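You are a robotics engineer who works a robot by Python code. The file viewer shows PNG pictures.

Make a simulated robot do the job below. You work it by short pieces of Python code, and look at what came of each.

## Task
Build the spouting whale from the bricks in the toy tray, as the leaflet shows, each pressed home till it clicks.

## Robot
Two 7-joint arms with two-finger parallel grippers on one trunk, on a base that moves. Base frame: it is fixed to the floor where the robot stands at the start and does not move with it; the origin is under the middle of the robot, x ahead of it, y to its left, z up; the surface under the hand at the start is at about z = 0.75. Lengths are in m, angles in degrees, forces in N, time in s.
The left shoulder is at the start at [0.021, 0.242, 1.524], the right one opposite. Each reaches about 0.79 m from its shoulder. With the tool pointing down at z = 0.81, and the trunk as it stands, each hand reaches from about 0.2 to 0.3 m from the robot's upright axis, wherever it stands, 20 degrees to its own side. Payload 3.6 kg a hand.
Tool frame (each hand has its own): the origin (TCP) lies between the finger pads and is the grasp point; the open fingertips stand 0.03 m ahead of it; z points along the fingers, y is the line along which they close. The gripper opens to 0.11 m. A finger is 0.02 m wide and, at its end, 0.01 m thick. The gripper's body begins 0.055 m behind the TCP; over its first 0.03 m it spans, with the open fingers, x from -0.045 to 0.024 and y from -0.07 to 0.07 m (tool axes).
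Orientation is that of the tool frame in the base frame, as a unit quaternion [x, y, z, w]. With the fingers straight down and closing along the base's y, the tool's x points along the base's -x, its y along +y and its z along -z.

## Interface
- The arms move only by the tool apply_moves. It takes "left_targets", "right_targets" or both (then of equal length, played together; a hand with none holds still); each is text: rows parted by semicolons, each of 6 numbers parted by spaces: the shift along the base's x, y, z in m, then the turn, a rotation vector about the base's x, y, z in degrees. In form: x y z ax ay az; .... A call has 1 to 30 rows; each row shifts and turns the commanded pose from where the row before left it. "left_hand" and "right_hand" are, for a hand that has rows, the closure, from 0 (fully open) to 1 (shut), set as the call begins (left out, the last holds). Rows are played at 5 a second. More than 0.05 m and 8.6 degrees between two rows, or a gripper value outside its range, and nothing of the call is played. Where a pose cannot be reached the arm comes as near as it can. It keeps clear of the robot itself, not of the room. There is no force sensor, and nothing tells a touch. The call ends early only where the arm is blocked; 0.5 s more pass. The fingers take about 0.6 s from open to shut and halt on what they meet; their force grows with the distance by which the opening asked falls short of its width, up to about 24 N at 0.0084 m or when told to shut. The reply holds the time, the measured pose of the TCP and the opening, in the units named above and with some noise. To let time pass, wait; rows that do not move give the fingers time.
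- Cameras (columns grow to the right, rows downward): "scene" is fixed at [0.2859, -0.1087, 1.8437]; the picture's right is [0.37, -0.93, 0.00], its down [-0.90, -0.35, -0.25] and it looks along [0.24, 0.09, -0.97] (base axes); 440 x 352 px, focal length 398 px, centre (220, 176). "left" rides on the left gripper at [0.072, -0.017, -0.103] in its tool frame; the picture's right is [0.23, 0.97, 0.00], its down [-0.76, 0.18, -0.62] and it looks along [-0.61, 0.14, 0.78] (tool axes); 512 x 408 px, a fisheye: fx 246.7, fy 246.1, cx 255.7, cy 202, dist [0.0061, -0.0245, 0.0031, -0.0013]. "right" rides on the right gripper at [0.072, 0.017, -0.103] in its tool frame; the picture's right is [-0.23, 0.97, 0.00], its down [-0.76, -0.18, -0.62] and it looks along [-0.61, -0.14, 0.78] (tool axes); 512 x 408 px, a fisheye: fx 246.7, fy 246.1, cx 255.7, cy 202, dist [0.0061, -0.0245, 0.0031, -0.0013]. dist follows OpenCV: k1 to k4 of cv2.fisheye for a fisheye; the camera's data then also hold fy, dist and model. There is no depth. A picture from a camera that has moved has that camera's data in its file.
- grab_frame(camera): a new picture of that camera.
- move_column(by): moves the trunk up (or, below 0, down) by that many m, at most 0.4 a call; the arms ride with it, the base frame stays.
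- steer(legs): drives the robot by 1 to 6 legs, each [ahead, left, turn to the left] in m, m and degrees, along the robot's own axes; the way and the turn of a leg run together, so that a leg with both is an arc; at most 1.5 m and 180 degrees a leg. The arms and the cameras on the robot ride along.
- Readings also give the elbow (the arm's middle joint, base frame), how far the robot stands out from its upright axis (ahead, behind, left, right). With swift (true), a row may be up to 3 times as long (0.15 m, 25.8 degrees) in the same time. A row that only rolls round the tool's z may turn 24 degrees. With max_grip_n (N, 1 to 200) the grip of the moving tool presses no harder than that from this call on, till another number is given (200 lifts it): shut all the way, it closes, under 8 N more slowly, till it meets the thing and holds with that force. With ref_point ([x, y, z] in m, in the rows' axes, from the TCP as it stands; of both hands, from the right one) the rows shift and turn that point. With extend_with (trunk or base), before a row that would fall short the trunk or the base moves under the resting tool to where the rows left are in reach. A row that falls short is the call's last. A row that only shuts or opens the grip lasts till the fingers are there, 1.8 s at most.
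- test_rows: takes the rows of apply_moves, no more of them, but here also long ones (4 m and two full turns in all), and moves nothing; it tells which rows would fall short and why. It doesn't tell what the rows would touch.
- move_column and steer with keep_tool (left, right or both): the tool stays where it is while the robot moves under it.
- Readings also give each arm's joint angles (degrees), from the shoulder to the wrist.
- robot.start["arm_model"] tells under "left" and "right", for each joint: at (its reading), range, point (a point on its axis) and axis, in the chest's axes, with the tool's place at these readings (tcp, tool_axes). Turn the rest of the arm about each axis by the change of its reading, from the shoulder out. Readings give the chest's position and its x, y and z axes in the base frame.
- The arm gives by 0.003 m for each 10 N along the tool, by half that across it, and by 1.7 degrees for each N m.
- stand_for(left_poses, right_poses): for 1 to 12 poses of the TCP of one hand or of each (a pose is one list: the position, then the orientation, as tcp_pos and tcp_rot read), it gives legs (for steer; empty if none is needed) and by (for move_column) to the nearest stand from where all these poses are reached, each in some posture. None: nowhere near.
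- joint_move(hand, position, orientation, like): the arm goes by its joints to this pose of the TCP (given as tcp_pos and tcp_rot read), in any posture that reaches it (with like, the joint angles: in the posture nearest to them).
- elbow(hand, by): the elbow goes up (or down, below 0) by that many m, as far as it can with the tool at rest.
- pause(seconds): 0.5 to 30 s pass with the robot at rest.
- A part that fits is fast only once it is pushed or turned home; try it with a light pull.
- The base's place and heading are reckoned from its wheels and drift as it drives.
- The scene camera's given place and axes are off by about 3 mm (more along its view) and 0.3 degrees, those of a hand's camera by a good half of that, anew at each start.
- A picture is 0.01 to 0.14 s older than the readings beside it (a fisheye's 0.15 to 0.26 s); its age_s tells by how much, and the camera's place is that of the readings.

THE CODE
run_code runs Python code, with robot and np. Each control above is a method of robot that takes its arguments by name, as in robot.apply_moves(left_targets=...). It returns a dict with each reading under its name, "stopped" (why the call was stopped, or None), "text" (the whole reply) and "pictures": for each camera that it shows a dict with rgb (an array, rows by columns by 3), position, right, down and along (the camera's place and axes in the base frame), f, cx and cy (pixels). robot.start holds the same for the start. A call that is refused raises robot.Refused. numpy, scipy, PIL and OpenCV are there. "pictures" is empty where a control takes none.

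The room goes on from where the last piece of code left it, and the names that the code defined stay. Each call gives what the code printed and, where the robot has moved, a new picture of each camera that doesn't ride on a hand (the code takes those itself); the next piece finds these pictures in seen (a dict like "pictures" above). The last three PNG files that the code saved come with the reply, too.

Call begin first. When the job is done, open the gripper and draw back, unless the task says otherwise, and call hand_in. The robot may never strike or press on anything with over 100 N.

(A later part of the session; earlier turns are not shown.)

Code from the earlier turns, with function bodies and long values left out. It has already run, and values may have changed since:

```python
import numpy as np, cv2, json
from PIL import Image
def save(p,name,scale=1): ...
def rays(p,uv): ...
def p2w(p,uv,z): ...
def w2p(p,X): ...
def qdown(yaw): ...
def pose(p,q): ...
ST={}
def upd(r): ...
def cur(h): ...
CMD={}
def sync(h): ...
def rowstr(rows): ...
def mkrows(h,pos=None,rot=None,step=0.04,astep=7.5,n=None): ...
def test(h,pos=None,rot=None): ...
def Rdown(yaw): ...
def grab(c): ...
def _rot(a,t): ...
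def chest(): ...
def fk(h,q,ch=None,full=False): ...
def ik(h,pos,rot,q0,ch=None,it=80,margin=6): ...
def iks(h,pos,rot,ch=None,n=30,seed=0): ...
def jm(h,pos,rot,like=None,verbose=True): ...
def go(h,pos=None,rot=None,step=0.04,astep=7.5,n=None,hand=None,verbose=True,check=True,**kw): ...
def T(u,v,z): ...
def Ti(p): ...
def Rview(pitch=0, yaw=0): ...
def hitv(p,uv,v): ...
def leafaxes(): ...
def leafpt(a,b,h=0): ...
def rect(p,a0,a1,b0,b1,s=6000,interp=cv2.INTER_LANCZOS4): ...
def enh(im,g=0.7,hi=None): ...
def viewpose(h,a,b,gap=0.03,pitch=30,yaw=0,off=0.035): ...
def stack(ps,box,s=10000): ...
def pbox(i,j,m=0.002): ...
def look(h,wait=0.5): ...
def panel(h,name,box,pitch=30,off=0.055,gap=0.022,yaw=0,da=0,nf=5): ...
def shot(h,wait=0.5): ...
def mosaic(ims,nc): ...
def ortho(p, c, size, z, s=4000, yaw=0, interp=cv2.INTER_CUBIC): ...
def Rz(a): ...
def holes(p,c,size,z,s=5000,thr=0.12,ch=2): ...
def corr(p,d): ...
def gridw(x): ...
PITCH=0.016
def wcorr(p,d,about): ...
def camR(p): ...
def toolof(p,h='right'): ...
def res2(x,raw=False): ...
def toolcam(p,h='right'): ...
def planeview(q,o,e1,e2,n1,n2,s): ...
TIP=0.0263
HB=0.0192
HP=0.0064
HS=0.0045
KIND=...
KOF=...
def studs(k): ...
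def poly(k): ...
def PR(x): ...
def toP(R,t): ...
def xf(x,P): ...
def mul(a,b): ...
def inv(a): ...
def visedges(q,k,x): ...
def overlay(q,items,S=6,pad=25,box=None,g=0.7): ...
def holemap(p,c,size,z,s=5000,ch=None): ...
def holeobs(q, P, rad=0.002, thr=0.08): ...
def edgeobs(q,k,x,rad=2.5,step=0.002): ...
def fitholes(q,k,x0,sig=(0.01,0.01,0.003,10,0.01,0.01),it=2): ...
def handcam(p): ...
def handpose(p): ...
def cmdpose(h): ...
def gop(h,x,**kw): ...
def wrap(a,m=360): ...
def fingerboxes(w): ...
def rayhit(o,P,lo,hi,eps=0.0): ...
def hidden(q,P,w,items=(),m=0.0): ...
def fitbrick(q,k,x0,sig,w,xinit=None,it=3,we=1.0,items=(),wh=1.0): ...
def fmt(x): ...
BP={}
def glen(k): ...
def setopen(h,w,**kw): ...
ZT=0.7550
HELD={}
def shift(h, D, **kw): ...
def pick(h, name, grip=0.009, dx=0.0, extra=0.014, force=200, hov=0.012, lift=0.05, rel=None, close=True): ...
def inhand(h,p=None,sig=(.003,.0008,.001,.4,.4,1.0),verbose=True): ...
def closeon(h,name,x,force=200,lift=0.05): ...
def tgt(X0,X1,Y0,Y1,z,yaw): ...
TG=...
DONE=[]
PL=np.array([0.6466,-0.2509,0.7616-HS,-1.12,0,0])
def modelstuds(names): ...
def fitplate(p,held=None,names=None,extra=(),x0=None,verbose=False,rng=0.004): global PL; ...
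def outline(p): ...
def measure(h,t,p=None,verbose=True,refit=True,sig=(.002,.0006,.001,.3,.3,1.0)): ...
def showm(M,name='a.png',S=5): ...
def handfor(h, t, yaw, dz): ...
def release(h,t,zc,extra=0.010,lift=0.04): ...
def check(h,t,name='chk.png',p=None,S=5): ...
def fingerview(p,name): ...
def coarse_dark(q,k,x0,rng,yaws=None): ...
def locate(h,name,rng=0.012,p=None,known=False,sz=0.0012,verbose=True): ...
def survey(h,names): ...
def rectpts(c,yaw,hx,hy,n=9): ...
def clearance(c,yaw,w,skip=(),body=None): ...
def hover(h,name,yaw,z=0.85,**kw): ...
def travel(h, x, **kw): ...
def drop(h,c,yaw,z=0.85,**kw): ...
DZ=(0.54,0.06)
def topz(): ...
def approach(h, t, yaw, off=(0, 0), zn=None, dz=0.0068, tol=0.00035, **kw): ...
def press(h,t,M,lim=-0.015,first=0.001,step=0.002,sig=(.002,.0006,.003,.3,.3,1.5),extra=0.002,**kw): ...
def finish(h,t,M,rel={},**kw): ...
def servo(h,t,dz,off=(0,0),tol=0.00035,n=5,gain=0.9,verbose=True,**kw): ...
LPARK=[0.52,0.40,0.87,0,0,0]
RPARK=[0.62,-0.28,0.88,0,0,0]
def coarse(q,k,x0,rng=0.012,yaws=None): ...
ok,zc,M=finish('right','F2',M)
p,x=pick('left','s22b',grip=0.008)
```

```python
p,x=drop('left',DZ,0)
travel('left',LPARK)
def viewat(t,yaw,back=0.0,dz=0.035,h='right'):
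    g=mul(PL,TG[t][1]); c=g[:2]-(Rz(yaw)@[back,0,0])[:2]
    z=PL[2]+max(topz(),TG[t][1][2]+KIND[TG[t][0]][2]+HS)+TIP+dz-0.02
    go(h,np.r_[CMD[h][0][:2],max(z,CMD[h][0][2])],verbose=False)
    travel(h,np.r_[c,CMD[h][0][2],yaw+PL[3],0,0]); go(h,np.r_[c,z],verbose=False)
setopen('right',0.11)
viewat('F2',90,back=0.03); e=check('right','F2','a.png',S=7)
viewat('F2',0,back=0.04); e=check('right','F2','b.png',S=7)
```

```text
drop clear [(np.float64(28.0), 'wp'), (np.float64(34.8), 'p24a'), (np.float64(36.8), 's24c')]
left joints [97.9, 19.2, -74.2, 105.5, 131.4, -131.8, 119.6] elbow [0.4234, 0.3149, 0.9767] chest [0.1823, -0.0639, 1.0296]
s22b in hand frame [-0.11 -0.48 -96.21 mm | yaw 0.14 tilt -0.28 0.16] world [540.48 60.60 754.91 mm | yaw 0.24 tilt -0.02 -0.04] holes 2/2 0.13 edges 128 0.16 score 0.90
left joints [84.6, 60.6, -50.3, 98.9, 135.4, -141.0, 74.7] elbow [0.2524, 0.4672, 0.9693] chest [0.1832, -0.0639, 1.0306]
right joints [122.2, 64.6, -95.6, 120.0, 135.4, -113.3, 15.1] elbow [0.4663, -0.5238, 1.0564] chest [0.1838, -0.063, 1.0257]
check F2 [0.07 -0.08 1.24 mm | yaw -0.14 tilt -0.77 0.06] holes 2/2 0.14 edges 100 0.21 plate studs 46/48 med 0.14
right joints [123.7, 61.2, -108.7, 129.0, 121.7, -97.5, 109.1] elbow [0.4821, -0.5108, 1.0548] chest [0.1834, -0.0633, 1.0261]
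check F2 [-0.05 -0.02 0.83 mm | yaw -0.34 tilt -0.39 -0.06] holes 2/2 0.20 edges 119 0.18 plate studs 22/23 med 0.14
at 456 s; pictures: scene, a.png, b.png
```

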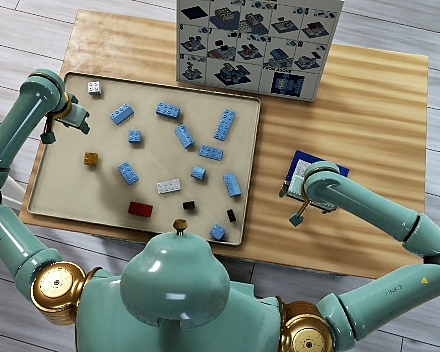

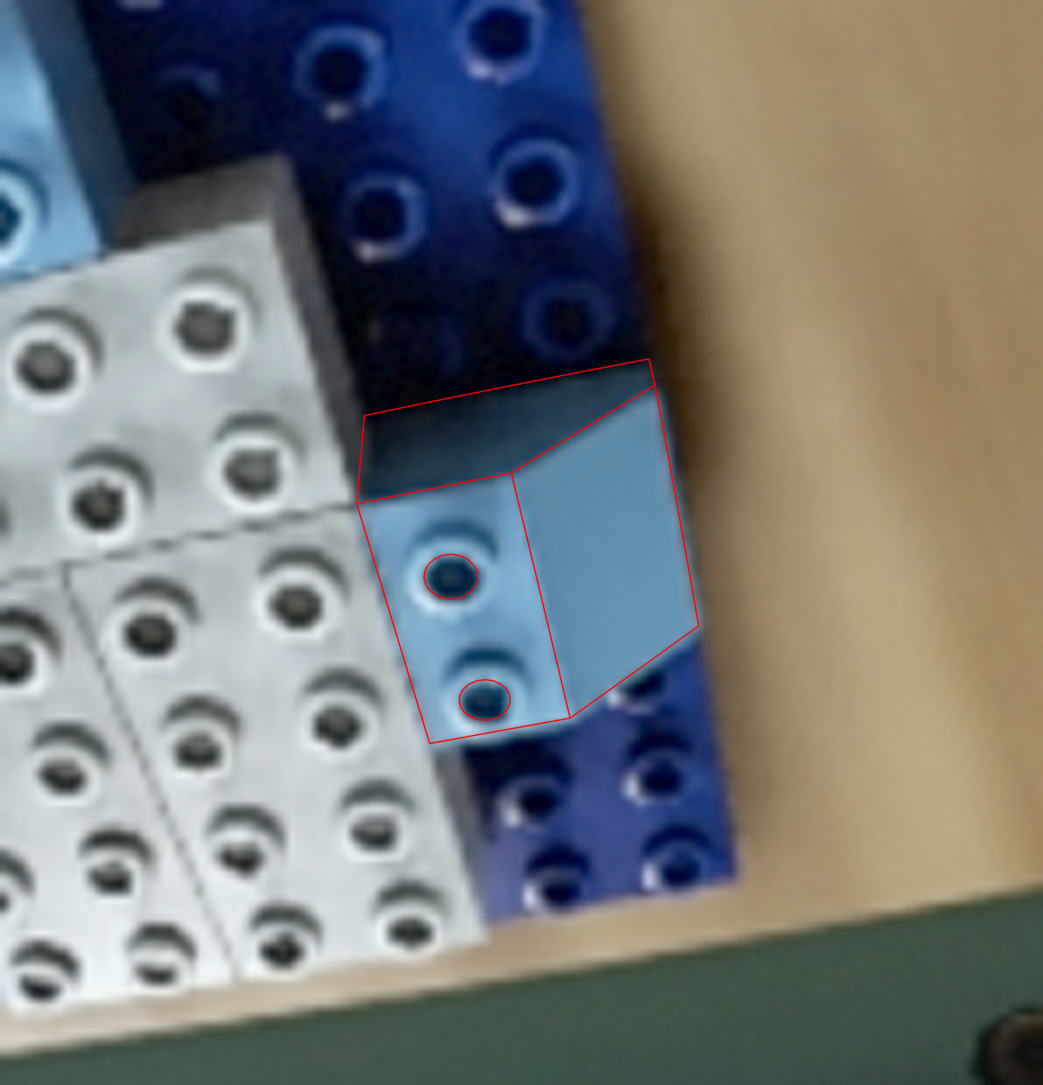

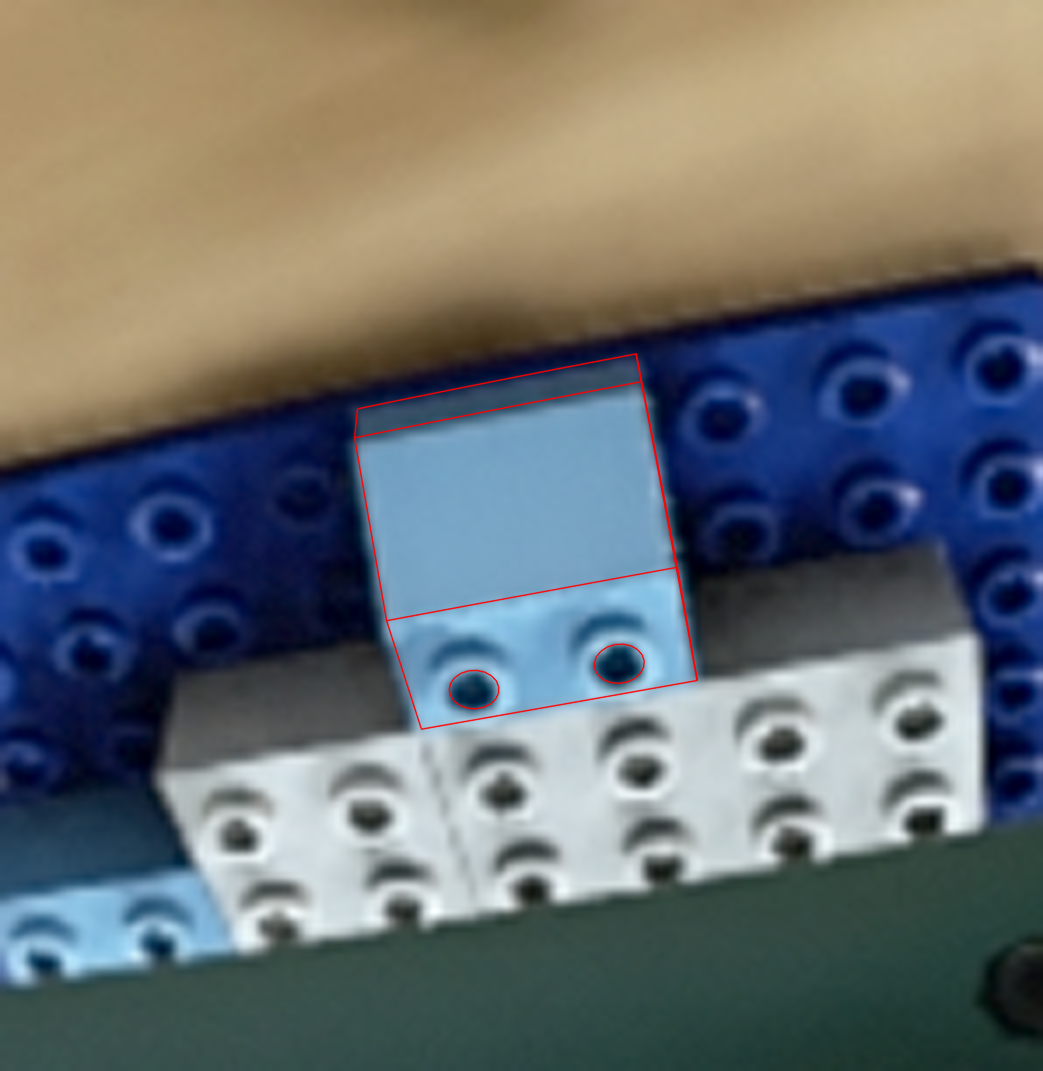

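```python
def handat(h,t,yaw,xb,dz=0,n=3,tol=0.0006):
    # bring the hand to where brick t (as built) sits at xb in the hand frame
    for i in range(n+1):
        p=shot(h); xpl,info=fitplate(p); g=mul(xpl,TG[t][1]); d=g[:3]-np.array(xb)+[0,0,dz]; dy=wrap(g[3],90)
        if (np.hypot(d[0],d[1])<tol and abs(d[2])<0.001) or i==n: break
        shift(h,np.r_[d,dy,g[4],g[5]]*0.9,step=0.01,verbose=False)
    return g
def pushtrace(h,t,depth,step=0.002):
    z=0
    while True:
        p=shot(h); xpl,info=fitplate(p); g=mul(xpl,TG[t][1]); print('cmd %.1f'%(z*1e3),'seat in hand frame',fmt(g),info)
        if z<=-depth+1e-6: break
        go(h,CMD[h][0]+[0,0,-step],verbose=False); z-=step
    return z
def repress(h,t,yaw,depth,grip=0.008,dx=0.0):
    k=TG[t][0]; setopen(h,min(0.11,glen(k)+0.012)); viewat(t,yaw,back=dx)
    handat(h,t,yaw,[dx,0,-TIP-grip],dz=KIND[k][2]+HS+0.003-grip,n=2,tol=0.001)
    handat(h,t,yaw,[dx,0,-TIP-grip])
    go(h,None,None,n=1,hand=1.0,max_grip_n=8,verbose=False); go(h,None,None,n=3,hand=1.0,max_grip_n=200,verbose=False)
    z=pushtrace(h,t,depth)
    go(h,CMD[h][0]+[0,0,-z],step=0.003,verbose=False); p=shot(h); print('unloaded',fmt(mul(fitplate(p)[0],TG[t][1])))
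    setopen(h,min(0.11,glen(k)+0.012)); upd(robot.pause(seconds=0.5)); go(h,CMD[h][0]+[0,0,0.04],step=0.02,verbose=False)
    return check(h,t)
e=repress('right','F2',0,0.010)
```

```text
right joints [122.3, 58.7, -107.4, 120.5, 122.7, -97.6, 103.1] elbow [0.4891, -0.5021, 1.0556] chest [0.1832, -0.0633, 1.0261]
cmd 0.0 seat in hand frame [0.87 -0.13 -34.45 mm | yaw -179.91 tilt 0.13 0.05] plate studs 15/18 med 0.19
cmd -2.0 seat in hand frame [0.84 -0.11 -34.42 mm | yaw -179.89 tilt 0.18 -0.03] plate studs 16/18 med 0.18
cmd -4.0 seat in hand frame [0.81 -0.12 -34.15 mm | yaw -179.88 tilt 0.24 0.08] plate studs 17/18 med 0.15
cmd -6.0 seat in hand frame [0.87 -0.13 -33.69 mm | yaw -179.98 tilt 0.29 0.01] plate studs 17/18 med 0.18
cmd -8.0 seat in hand frame [0.85 -0.14 -33.52 mm | yaw -179.98 tilt 0.30 0.05] plate studs 18/18 med 0.16
cmd -10.0 seat in hand frame [0.85 -0.16 -33.50 mm | yaw -179.97 tilt 0.26 0.06] plate studs 16/18 med 0.18
plate [648.35 -254.29 758.06 mm | yaw 0.48 tilt 0.23 0.19] plate studs 16/18 med 0.15 moved 2.0
unloaded [0.88 -0.11 -33.55 mm | yaw -179.97 tilt 0.15 -0.06]
check F2 [-0.12 -0.02 0.67 mm | yaw 0.07 tilt 0.19 1.17] holes 2/2 0.05 edges 98 0.24 plate studs 26/27 med 0.11
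at 475 s; pictures: scene, chk.png
```

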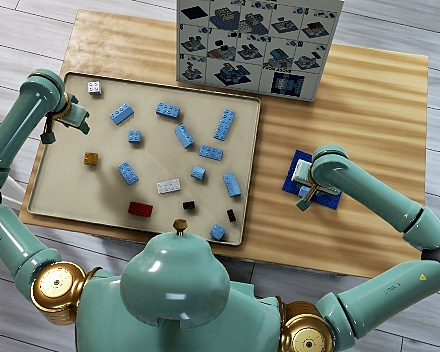

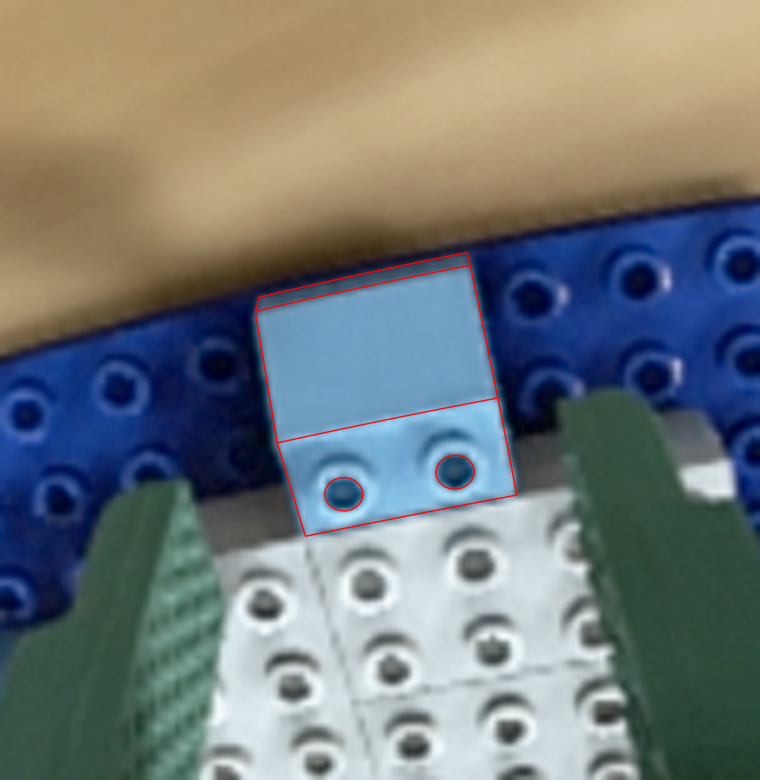

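```python
def press(h,t,M,lim=-0.015,first=0.001,step=0.002,minp=None,sig=(.002,.0006,.003,.3,.3,1.5),**kw):
    k=TG[t][0]
    if minp is None: minp={'12':-0.007,'22':-0.009,'s22':-0.009}.get(k,-0.011)
    zc=M['e'][2]
    d=first-zc; go(h,CMD[h][0]+[0,0,d],step=0.002,verbose=False); zc+=d
    ok=False; hist=[]
    while True:
        M=measure(h,t,sig=sig,verbose=False,**kw); e=M['e']; hist.append(M['g'][2])
        print('cmd %.1f'%(zc*1e3),'err',fmt(e),'seat z %.2f'%(M['g'][2]*1e3),'held x %.2f z %.2f tilt %.1f'%(M['xb'][0]*1e3,M['xb'][2]*1e3,M['xb'][5]))
        if e[2]<0.0009 and zc<=minp+1e-6 and abs(hist[-1]-hist[-2])<0.0002: ok=True; break
        if e[2]>0.0043 and zc<-0.002 or np.hypot(e[0]-0.0003,e[1])>0.0014 or np.hypot(e[4],e[5])>4: print('NOT ENTERING'); break
        if zc-step<lim-1e-6: print('LIMIT'); break
        go(h,CMD[h][0]+[0,0,-step],verbose=False); zc-=step
    showm(M); return ok,zc,M
def release(h,t,zc,extra=0.010,lift=0.04):
    go(h,CMD[h][0]+[0,0,-zc-0.003],step=0.004,verbose=False)
    k=TG[t][0]; setopen(h,min(0.11,glen(k)+extra)); upd(robot.pause(seconds=0.5))
    go(h,CMD[h][0]+[0,0,lift],step=0.02,verbose=False); HELD.pop(h,None)
go('right',np.r_[CMD['right'][0][:2],0.86])
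hover('right','s22b',0)
p,x=pick('right','s22b',grip=0.008)
M=approach('right','F1',0,off=(0.0015,0),zn=HB+HS)
```

```text
right at [ 0.5989 -0.2394  0.8603] err mm [1.8 2.5 0.3] deg [-0.02 -0.15 -0.02] w 0.0438 t 475.3
hover s22b yaw 0.2 clear [(np.float64(27.6), 'wp'), (np.float64(36.3), 's24c'), (np.float64(40.2), 'p24a')]
right joints [123.5, 3.7, -103.1, 91.8, 132.4, -93.1, 125.0] elbow [0.5486, -0.221, 1.0915] chest [0.1841, -0.0639, 1.0263]
s22b in hand frame [0.21 -3.11 -61.68 mm | yaw 0.20 tilt 0.04 0.12] world [541.37 60.52 755.31 mm | yaw 0.59 tilt -0.03 -0.00] holes 2/2 0.17 edges 123 0.17 score 0.72
s22b in hand frame [-0.78 1.19 -37.97 mm | yaw -0.02 tilt 0.01 0.06] world [541.37 61.34 755.04 mm | yaw 0.43 tilt -0.01 -0.04] holes 2/2 0.16 edges 108 0.22 score 0.74
s22b in hand frame [-0.05 0.36 -35.30 mm | yaw -0.18 tilt 0.03 0.09] world [542.13 61.55 754.73 mm | yaw 0.25 tilt -0.00 -0.03] holes 2/2 0.15 edges 105 0.21 score 0.75
held s22b [0.32 -0.41 -35.74 mm | yaw 0.02 tilt -0.11 -0.47] tip above underside 9.4 holes 2/2 0.05 edges 79 0.15 w 0.0306
right joints [121.1, 49.3, -103.3, 95.5, 129.7, -103.0, 89.5] elbow [0.5177, -0.4575, 1.0608] chest [0.1826, -0.063, 1.0276]
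plate [648.69 -254.58 757.54 mm | yaw 0.55 tilt 0.00 0.16] plate studs 60/66 med 0.16 moved 0.7
F1 err [2.44 4.60 30.56 mm | yaw -0.17 tilt -0.05 -0.53] | in hand [-0.11 -0.27 -34.84 mm | yaw -0.08 tilt -0.08 -0.55] plate studs 54/56 med 0.14
F1 err [2.43 0.32 28.95 mm | yaw 0.30 tilt 0.20 0.27] | in hand [-0.23 -0.23 -34.70 mm | yaw -0.09 tilt -0.05 -0.45] plate studs 53/54 med 0.16
F1 err [1.99 -1.01 27.48 mm | yaw -0.23 tilt -0.26 0.03] | in hand [-0.19 -0.24 -34.75 mm | yaw -0.13 tilt -0.06 -0.50] plate studs 54/54 med 0.15
F1 err [2.58 -0.92 27.75 mm | yaw 0.30 tilt 0.20 0.30] | in hand [-0.21 -0.23 -34.73 mm | yaw -0.09 tilt -0.04 -0.47] plate studs 53/54 med 0.15
F1 err [1.38 0.33 27.57 mm | yaw -0.20 tilt -0.09 -0.34] | in hand [-0.19 -0.24 -34.75 mm | yaw -0.10 tilt -0.06 -0.48] plate studs 53/55 med 0.15
F1 err [1.36 0.37 27.54 mm | yaw -0.18 tilt -0.08 -0.34] | in hand [-0.20 -0.23 -34.74 mm | yaw -0.10 tilt -0.06 -0.48] plate studs 53/55 med 0.15
F1 err [1.06 -0.17 5.95 mm | yaw -0.12 tilt 0.35 -0.30] | in hand [0.07 -0.30 -35.00 mm | yaw -0.07 tilt -0.03 -0.68] plate studs 50/53 med 0.15
F1 err [0.82 -0.59 5.85 mm | yaw -0.08 tilt -0.47 -0.28] | in hand [0.36 -0.40 -35.33 mm | yaw -0.05 tilt -0.14 -1.02] plate studs 51/53 med 0.15
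F1 err [0.54 0.38 6.98 mm | yaw 0.35 tilt 0.15 0.27] | in hand [0.07 -0.29 -34.99 mm | yaw -0.05 tilt -0.02 -0.69] plate studs 51/53 med 0.17
F1 err [0.03 -0.22 7.15 mm | yaw -0.07 tilt 0.00 0.21] | in hand [0.05 -0.33 -34.94 mm | yaw -0.04 tilt -0.13 -0.72] plate studs 52/53 med 0.17
at 501 s; pictures: scene, held.png, outline.png, a.png
```

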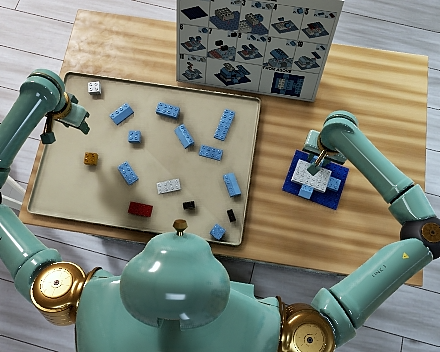

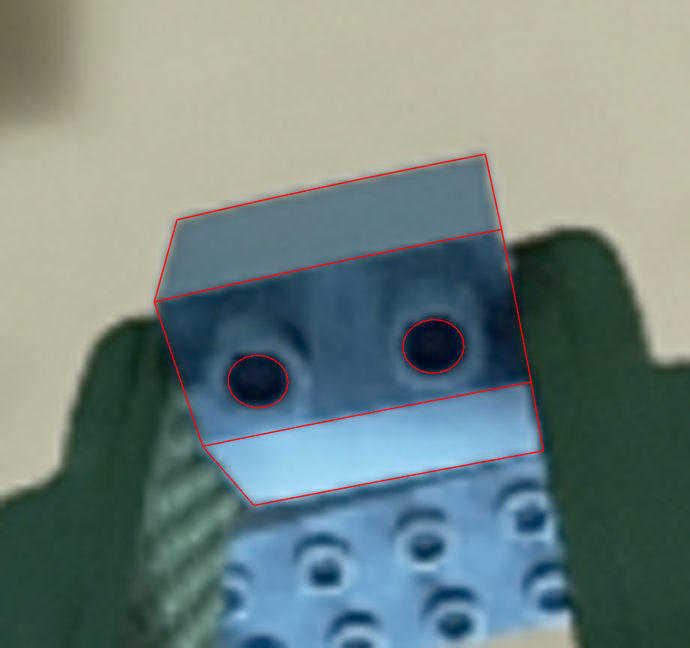

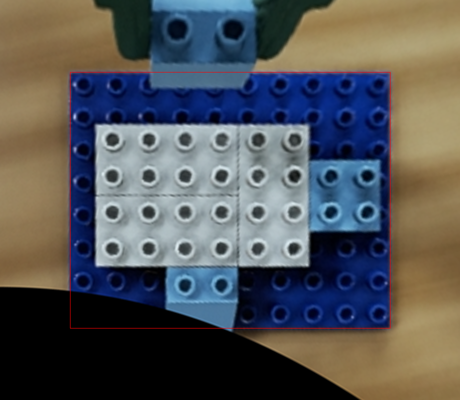

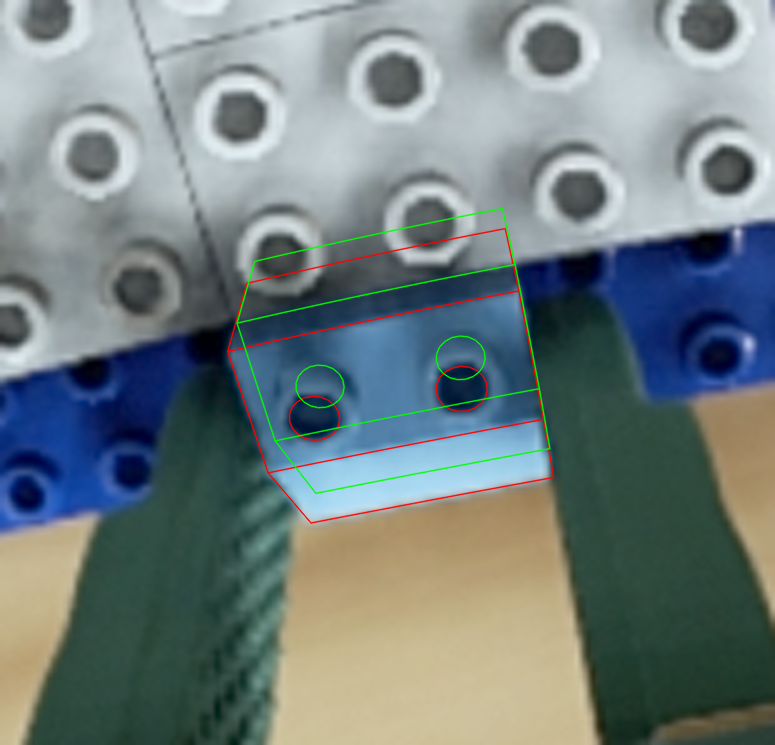

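```python
def measure(h,t,p=None,verbose=True,refit=True,sig=(.002,.0006,.001,.3,.3,1.0)):
    p=shot(h) if p is None else p; k=TG[t][0]; xb=HELD[h][1]
    xpl,info=fitplate(p,(k,xb))
    if refit: xb,_=fitbrick(handcam(p),k,xb,sig,p['w'],items=[(TG[n][0],mul(xpl,TG[n][1])) for n in DONE])
    g=mul(xpl,TG[t][1]); m=360 if KIND[k][3] else (90 if k=='22' else 180)
    n=round(wrap(xb[3]-g[3])/m)*m; g=mul(g,[0,0,0,n,0,0])
    e=mul(inv(mul(g,[0,0,0,-g[3],0,0])),mul(xb,[0,0,0,-g[3],0,0]))
    if verbose: print(t,'err',fmt(e),'| in hand',fmt(xb),info)
    return dict(p=p,xb=xb,xpl=xpl,g=g,e=e,k=k)
servo.__defaults__=((0,0),0.00035,6,0.75,True)
ok,zc,M=finish('right','F1',M)
```

```text
cmd 1.0 err [0.32 -0.26 3.24 mm | yaw 0.06 tilt 0.09 0.14] seat z -38.16 held x -0.00 z -34.91 tilt -0.7
cmd -1.0 err [0.31 -0.23 3.03 mm | yaw 0.05 tilt 0.11 0.15] seat z -37.92 held x -0.01 z -34.89 tilt -0.6
cmd -3.0 err [0.39 -0.23 2.34 mm | yaw 0.05 tilt 0.11 0.04] seat z -37.38 held x 0.09 z -35.03 tilt -0.7
cmd -5.0 err [0.34 -0.28 0.22 mm | yaw 0.09 tilt 0.05 -0.04] seat z -35.17 held x 0.04 z -34.95 tilt -0.8
cmd -7.0 err [0.33 -0.26 0.17 mm | yaw 0.11 tilt -0.08 -0.03] seat z -35.08 held x 0.02 z -34.91 tilt -0.8
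cmd -9.0 err [0.55 -0.31 -0.18 mm | yaw 0.09 tilt -0.07 -0.21] seat z -35.08 held x 0.24 z -35.26 tilt -0.8
check F1 [0.02 -0.14 0.73 mm | yaw 0.06 tilt -0.19 -0.47] holes 2/2 0.20 edges 91 0.18 plate studs 55/57 med 0.16
at 511 s; pictures: scene, a.png, chk.png
```

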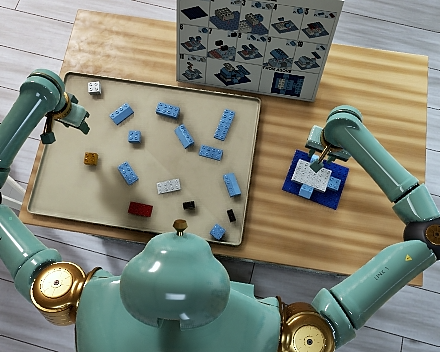

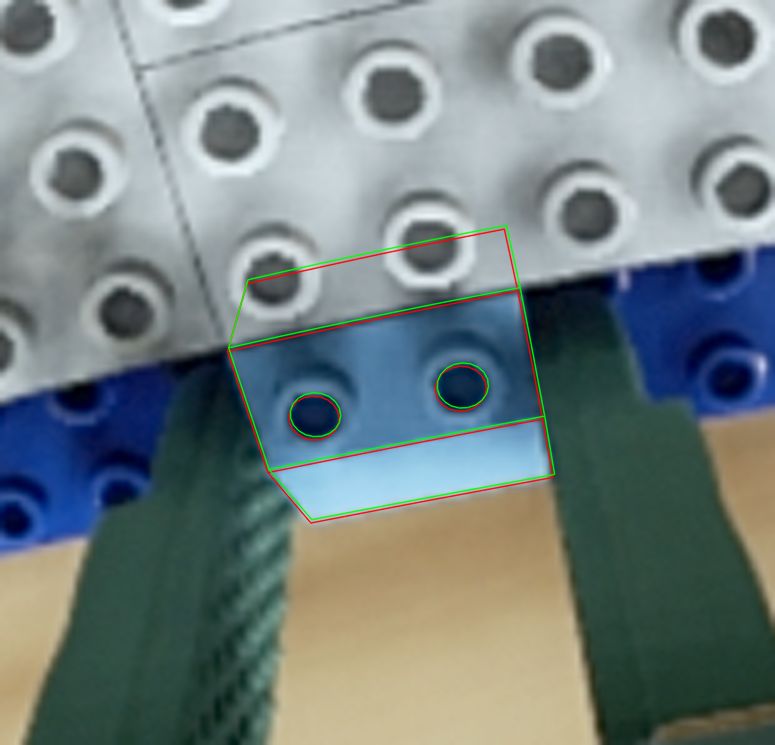

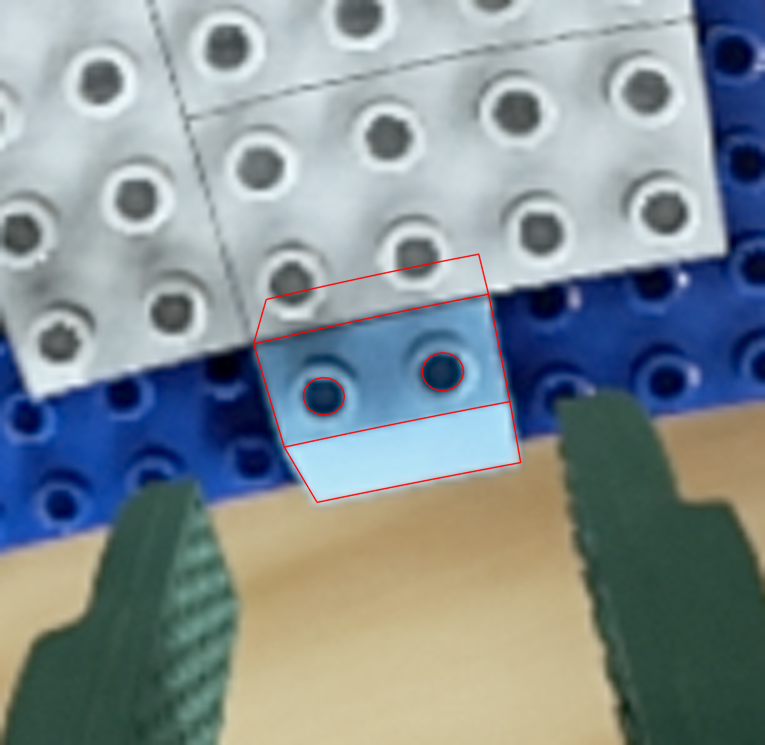

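```python
def poke(X,Y,zl,depth=0.012,yaw=0,h='right',step=0.003,width=0.0,names=None,extra=(),up=0.012):
    # shut fingertips on the studs at model point (X,Y), top face at zl plates
    P=np.array([(Y-4)*PITCH,(5-X)*PITCH,zl*HP+HS]); w=xf(PL,P)
    if abs(ST[h+'_width']-width)>0.004: setopen(h,width,max_grip_n=200)
    c=cmdpose(h); zs=max(PL[2]+topz()+TIP+0.008,w[2]+TIP+0.008)
    if c[2]<zs: go(h,np.r_[c[:2],zs],verbose=False)
    c=cmdpose(h)
    if abs(wrap(c[3]-yaw-PL[3]))>5: travel(h,np.r_[w[:2],c[2],yaw+PL[3],0,0])
    else: gop(h,np.r_[w[:2],c[2],yaw+PL[3],0,0],verbose=False)
    gop(h,np.r_[w[:2],w[2]+TIP+0.006,yaw+PL[3],0,0],step=0.02,verbose=False)
    def rel():
        xpl,info=fitplate(shot(h),names=names,extra=extra); return xf(xpl,P)-[0,0,-TIP],xpl
    for i in range(2):
        d,xpl=rel(); shift(h,np.r_[d+[0,0,0.004],0,xpl[4],xpl[5]]*0.9,verbose=False)
    d,_=rel(); z=-d[2]; tr=[]
    go(h,CMD[h][0]+[0,0,-z-0.002],step=0.002,verbose=False); z=-0.002
    while True:
        d,_=rel(); tr.append('%.0f:%.2f'%(z*1e3,-d[2]*1e3))
        if z<=-depth+1e-6: break
        s=min(step,depth+z); go(h,CMD[h][0]+[0,0,-s],verbose=False); z-=s
    go(h,CMD[h][0]+[0,0,-z-0.002],step=0.004,verbose=False); d,_=rel()
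    print('poke',X,Y,'tip over nominal stud top (cmd:mm)',' '.join(tr),'| back at -2: %.2f'%(-d[2]*1e3),'xy',np.round(d[:2]*1e3,1))
    go(h,CMD[h][0]+[0,0,up],step=0.01,verbose=False)
poke(3,5,3); poke(3,3,3); poke(6,4,3); poke(8,4,3,depth=0.010)
```

```text
poke 3 5 tip over nominal stud top (cmd:mm) -2:2.62 -5:2.64 -8:2.61 -11:2.60 -12:2.59 | back at -2: 2.65 xy [ 0.4 -0. ]
poke 3 3 tip over nominal stud top (cmd:mm) -2:2.56 -5:2.53 -8:2.48 -11:2.48 -12:2.50 | back at -2: 2.53 xy [-0.1  0.2]
poke 6 4 tip over nominal stud top (cmd:mm) -2:2.55 -5:2.58 -8:2.57 -11:2.56 -12:2.56 | back at -2: 2.58 xy [ 0.  -0.8]
poke 8 4 tip over nominal stud top (cmd:mm) -2:2.64 -5:2.61 -8:2.57 -10:2.52 | back at -2: 2.62 xy [ 0.1 -0.6]
at 555 s; pictures: scene
```

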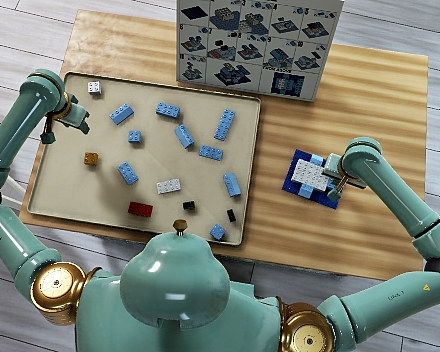

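```python
def resync(h):
    p=shot(h); Hp=handpose(p); c=cmdpose(h); print('resync',np.round((Hp[:3]-c[:3])*1e3,1)); CMD[h]=(Hp[:3].copy(),CMD[h][1])
def pick(h,name,grip=0.009,dx=0.0,extra=0.014,force=200,hov=0.012,lift=0.05,close=True,ztol=0.001,xtol=0.001):
    k=KOF[name]; setopen(h,min(0.11,glen(k)+extra))
    Hc=cmdpose(h); b=BP[name].copy(); m=90 if k=='22' else 180
    yaw=Hc[3]+wrap(b[3]-Hc[3],m)
    if k=='22': BP[name][3]=yaw
    zt=KIND[k][2]+HS+hov
    gop(h,np.r_[b[:2]-(Rz(yaw)@[dx,0,0])[:2],ZT+TIP+zt,yaw,0,0],verbose=False)
    for i,z in enumerate([grip+0.004]+[grip]*5):
        p,x=locate(h,name,0.005,known=True,verbose=False,sz=0.0012 if k!='12' else 0.0004)
        c=cmdpose(h); dyaw=wrap(x[3],m); dh=x[:3]-Rz(dyaw)@[dx,0,-TIP-z]; d=Rz(c[3])@dh
        print('  pick',name,fmt(x))
        if i>=2 and abs(dh[2])<ztol and abs(dh[0])<xtol and abs(dh[1])<0.0015 or i==5: break
        gop(h,np.r_[c[:3]+d*(1 if i<2 else 0.75),c[3]+dyaw,0,0],step=0.01,verbose=False)
    if not close: return p,x
    return closeon(h,name,x,force,lift)
go('right',np.r_[CMD['right'][0][:2],0.86]); resync('right')
hover('right','p24a',6,z=0.84)
p,x=pick('right','p24a',grip=0.0043,ztol=0.0004)
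```

```text
right at [ 0.649  -0.3048  0.8602] err mm [ 1.7 -0.4  0.2] deg [-0.2  -0.44  0.08] w 0.0001 t 556.1
resync [ 2.   1.2 -0.4]
hover p24a yaw 6.1 clear [(np.float64(6.4), 's24b'), (np.float64(36.7), 'p26'), (np.float64(42.9), 's24c')]
right joints [118.7, 6.2, -101.4, 81.5, 130.9, -98.0, 110.2] elbow [0.5573, -0.2337, 1.0695] chest [0.1837, -0.0635, 1.027]
  pick p24a [3.33 -0.95 -49.83 mm | yaw 0.24 tilt 0.15 -0.17]
  pick p24a [-0.97 0.63 -35.54 mm | yaw -0.29 tilt 0.19 -0.05]
  pick p24a [-0.59 0.32 -30.09 mm | yaw 0.09 tilt 0.05 0.05]
  pick p24a [-0.27 0.51 -30.45 mm | yaw 0.09 tilt 0.05 0.05]
held p24a [0.61 -0.31 -30.54 mm | yaw 0.00 tilt -0.10 -0.03] tip above underside 4.2 holes 8/8 0.15 edges 94 0.20 w 0.0628
at 570 s; pictures: scene, held.png
```

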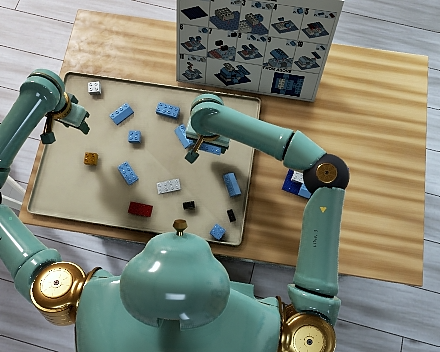

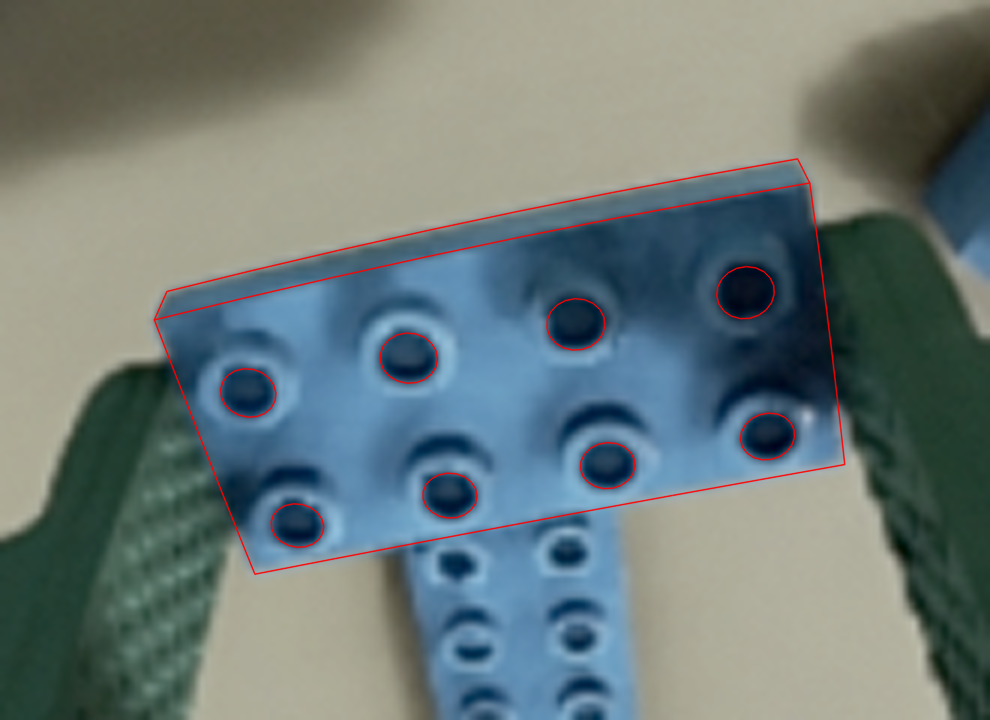

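```python
M=approach('right','P1',0)
ok,zc,M=press('right','P1',M,lim=-0.005)
```

```text
right joints [122.0, 56.8, -103.3, 105.7, 128.5, -103.4, 92.5] elbow [0.494, -0.4912, 1.0597] chest [0.1838, -0.0631, 1.0269]
plate [649.21 -253.96 757.22 mm | yaw 0.36 tilt -0.27 0.15] plate studs 47/48 med 0.15 moved 0.9
P1 err [-1.05 0.26 10.57 mm | yaw 0.18 tilt 0.12 -0.20] | in hand [0.33 -0.23 -30.09 mm | yaw 0.02 tilt -0.03 0.03] plate studs 34/36 med 0.18
P1 err [0.26 -0.77 7.85 mm | yaw 0.11 tilt -0.16 0.20] | in hand [0.45 -0.28 -30.27 mm | yaw 0.03 tilt -0.07 -0.06] plate studs 36/36 med 0.18
P1 err [0.06 0.43 7.73 mm | yaw -0.18 tilt 0.01 -0.22] | in hand [0.40 -0.26 -30.17 mm | yaw 0.03 tilt -0.06 -0.12] plate studs 37/39 med 0.17
P1 err [0.52 0.64 7.13 mm | yaw -0.15 tilt 0.05 -0.02] | in hand [0.30 -0.22 -30.03 mm | yaw 0.04 tilt 0.00 -0.03] plate studs 35/36 med 0.18
P1 err [0.61 0.59 6.99 mm | yaw -0.18 tilt -0.00 0.10] | in hand [0.38 -0.26 -30.19 mm | yaw 0.02 tilt -0.07 0.09] plate studs 36/36 med 0.19
P1 err [0.61 -0.56 6.41 mm | yaw 0.34 tilt -0.02 -0.08] | in hand [0.44 -0.26 -30.27 mm | yaw 0.02 tilt -0.05 -0.01] plate studs 35/38 med 0.17
P1 err [1.03 -0.50 6.95 mm | yaw -0.17 tilt -0.05 -0.01] | in hand [0.43 -0.27 -30.23 mm | yaw 0.03 tilt -0.04 -0.10] plate studs 34/36 med 0.17
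cmd 1.0 err [0.37 -0.11 3.06 mm | yaw -0.08 tilt -0.08 0.03] seat z -33.29 held x 0.41 z -30.23 tilt -0.0
cmd -1.0 err [0.38 -0.11 3.06 mm | yaw -0.06 tilt -0.08 -0.15] seat z -33.26 held x 0.41 z -30.19 tilt -0.2
cmd -3.0 err [0.37 -0.10 3.03 mm | yaw -0.09 tilt -0.09 -0.10] seat z -33.22 held x 0.41 z -30.19 tilt -0.1
cmd -5.0 err [0.33 -0.10 3.03 mm | yaw -0.05 tilt -0.05 0.12] seat z -33.20 held x 0.36 z -30.17 tilt 0.1
LIMIT
at 584 s; pictures: scene, outline.png, a.png
```

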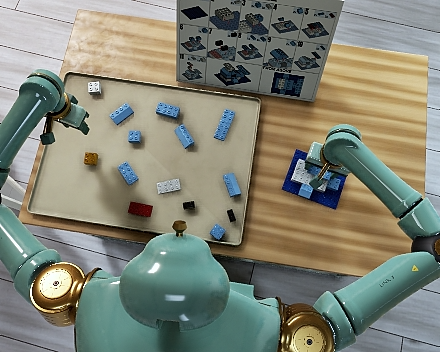

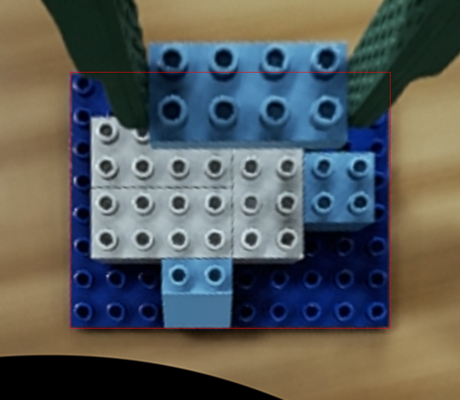

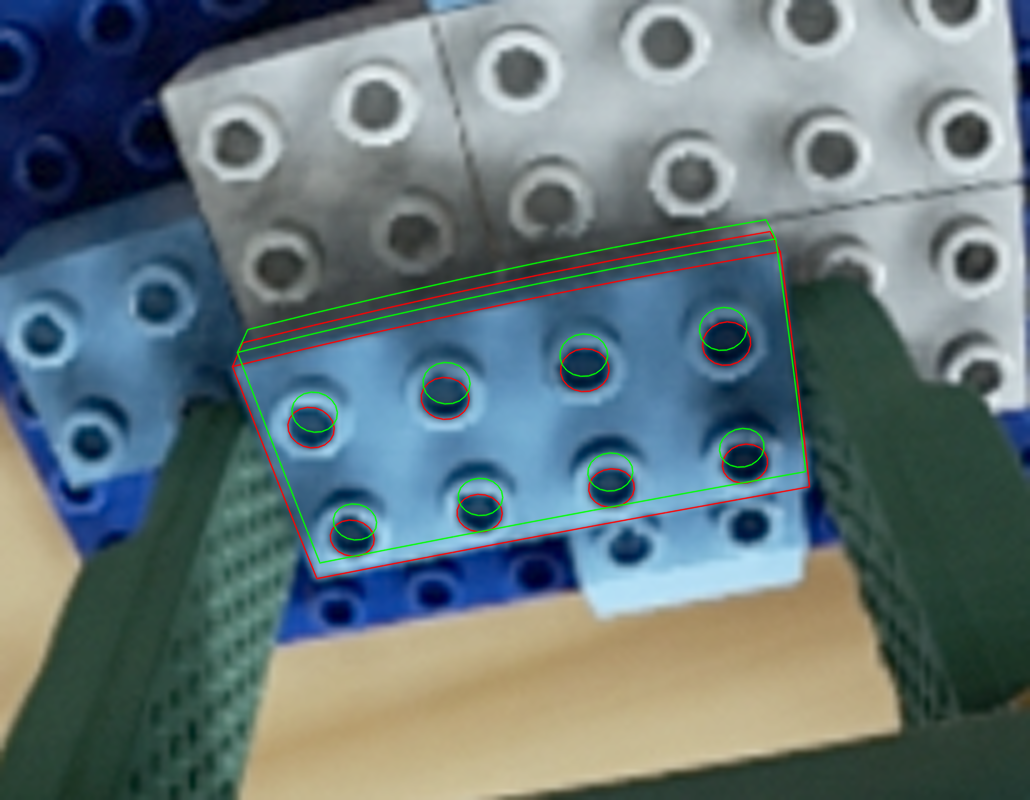

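```python
def letgo(h,t,zc,zrest=0.002,extra=0.008,lift=0.03):
    go(h,CMD[h][0]+[0,0,zrest-zc],step=0.004,verbose=False)
    k=TG[t][0]; setopen(h,min(0.11,glen(k)+extra)); upd(robot.pause(seconds=0.5))
    go(h,CMD[h][0]+[0,0,lift],step=0.02,verbose=False); HELD.pop(h,None)
letgo('right','P1',zc)
e=check('right','P1','b.png')
assert abs(e[0])<0.0015 and abs(e[1])<0.0015
def poke(X,Y,zl,depth=0.012,yaw=0,h='right',step=0.003,width=0.0,names=None,extra=(),up=0.012,hi=0.0):
    P=np.array([(Y-4)*PITCH,(5-X)*PITCH,zl*HP+HS]); w=xf(PL,P); TP_=0.02885
    zs=max(PL[2]+topz()+TP_+0.008,w[2]+TP_+0.008+hi); c=cmdpose(h)
    if c[2]<zs: go(h,np.r_[c[:2],zs],verbose=False)
    if abs(ST[h+'_width']-width)>0.004: setopen(h,width,max_grip_n=200)
    c=cmdpose(h)
    if abs(wrap(c[3]-yaw-PL[3]))>5: travel(h,np.r_[w[:2],c[2],yaw+PL[3],0,0])
    else: gop(h,np.r_[w[:2],c[2],yaw+PL[3],0,0],verbose=False)
    gop(h,np.r_[w[:2],w[2]+TP_+0.006+hi,yaw+PL[3],0,0],step=0.02,verbose=False)
    def rel():
        xpl,info=fitplate(shot(h),names=names,extra=extra); return xf(xpl,P)-[0,0,-TP_],xpl
    for i in range(2):
        d,xpl=rel(); shift(h,np.r_[d+[0,0,0.003+hi],0,xpl[4],xpl[5]]*0.85,verbose=False)
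    d,_=rel(); z=-d[2]; tr=[]
    go(h,CMD[h][0]+[0,0,-z-0.001],step=0.002,verbose=False); z=-0.001
    while True:
        d,_=rel(); tr.append('%.0f:%.2f'%(z*1e3,-d[2]*1e3))
        if z<=-depth+1e-6: break
        s=min(step,depth+z); go(h,CMD[h][0]+[0,0,-s],verbose=False); z-=s
    go(h,CMD[h][0]+[0,0,-z-0.003],step=0.004,verbose=False); d,_=rel()
    print('poke',X,Y,'tip over seated stud top (cmd:mm)',' '.join(tr),'| back at -3: %.2f'%(-d[2]*1e3),'xy',np.round(d[:2]*1e3,1))
    go(h,CMD[h][0]+[0,0,up],step=0.01,verbose=False); return -d[2]
poke(5,5,4,depth=0.013,extra=['P1'],hi=0.004)
setopen('right',0.08); go('right',CMD['right'][0]+[0,0,0.02]); e=check('right','P1')
```

```text
check P1 [0.32 -0.08 3.23 mm | yaw -0.04 tilt -0.04 -0.24] holes 8/8 0.08 edges 118 0.17 plate studs 48/49 med 0.19
plate [648.17 -256.52 757.30 mm | yaw 0.32 tilt -0.02 0.08] plate studs 47/48 med 0.17 moved 2.2
poke 5 5 tip over seated stud top (cmd:mm) -1:3.27 -4:3.13 -7:2.96 -10:-0.02 -13:-0.04 | back at -3: 0.04 xy [0.1 0.1]
right at [ 0.6644 -0.2557  0.8458] err mm [-1.1  0.5  1.5] deg [ 0.15 -0.02 -0.01] w 0.0807 t 600.9
check P1 [0.03 -0.07 0.01 mm | yaw -0.04 tilt -0.21 0.03] holes 8/8 0.03 edges 113 0.19 plate studs 51/52 med 0.14
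at 601 s; pictures: scene, b.png, chk.png
```

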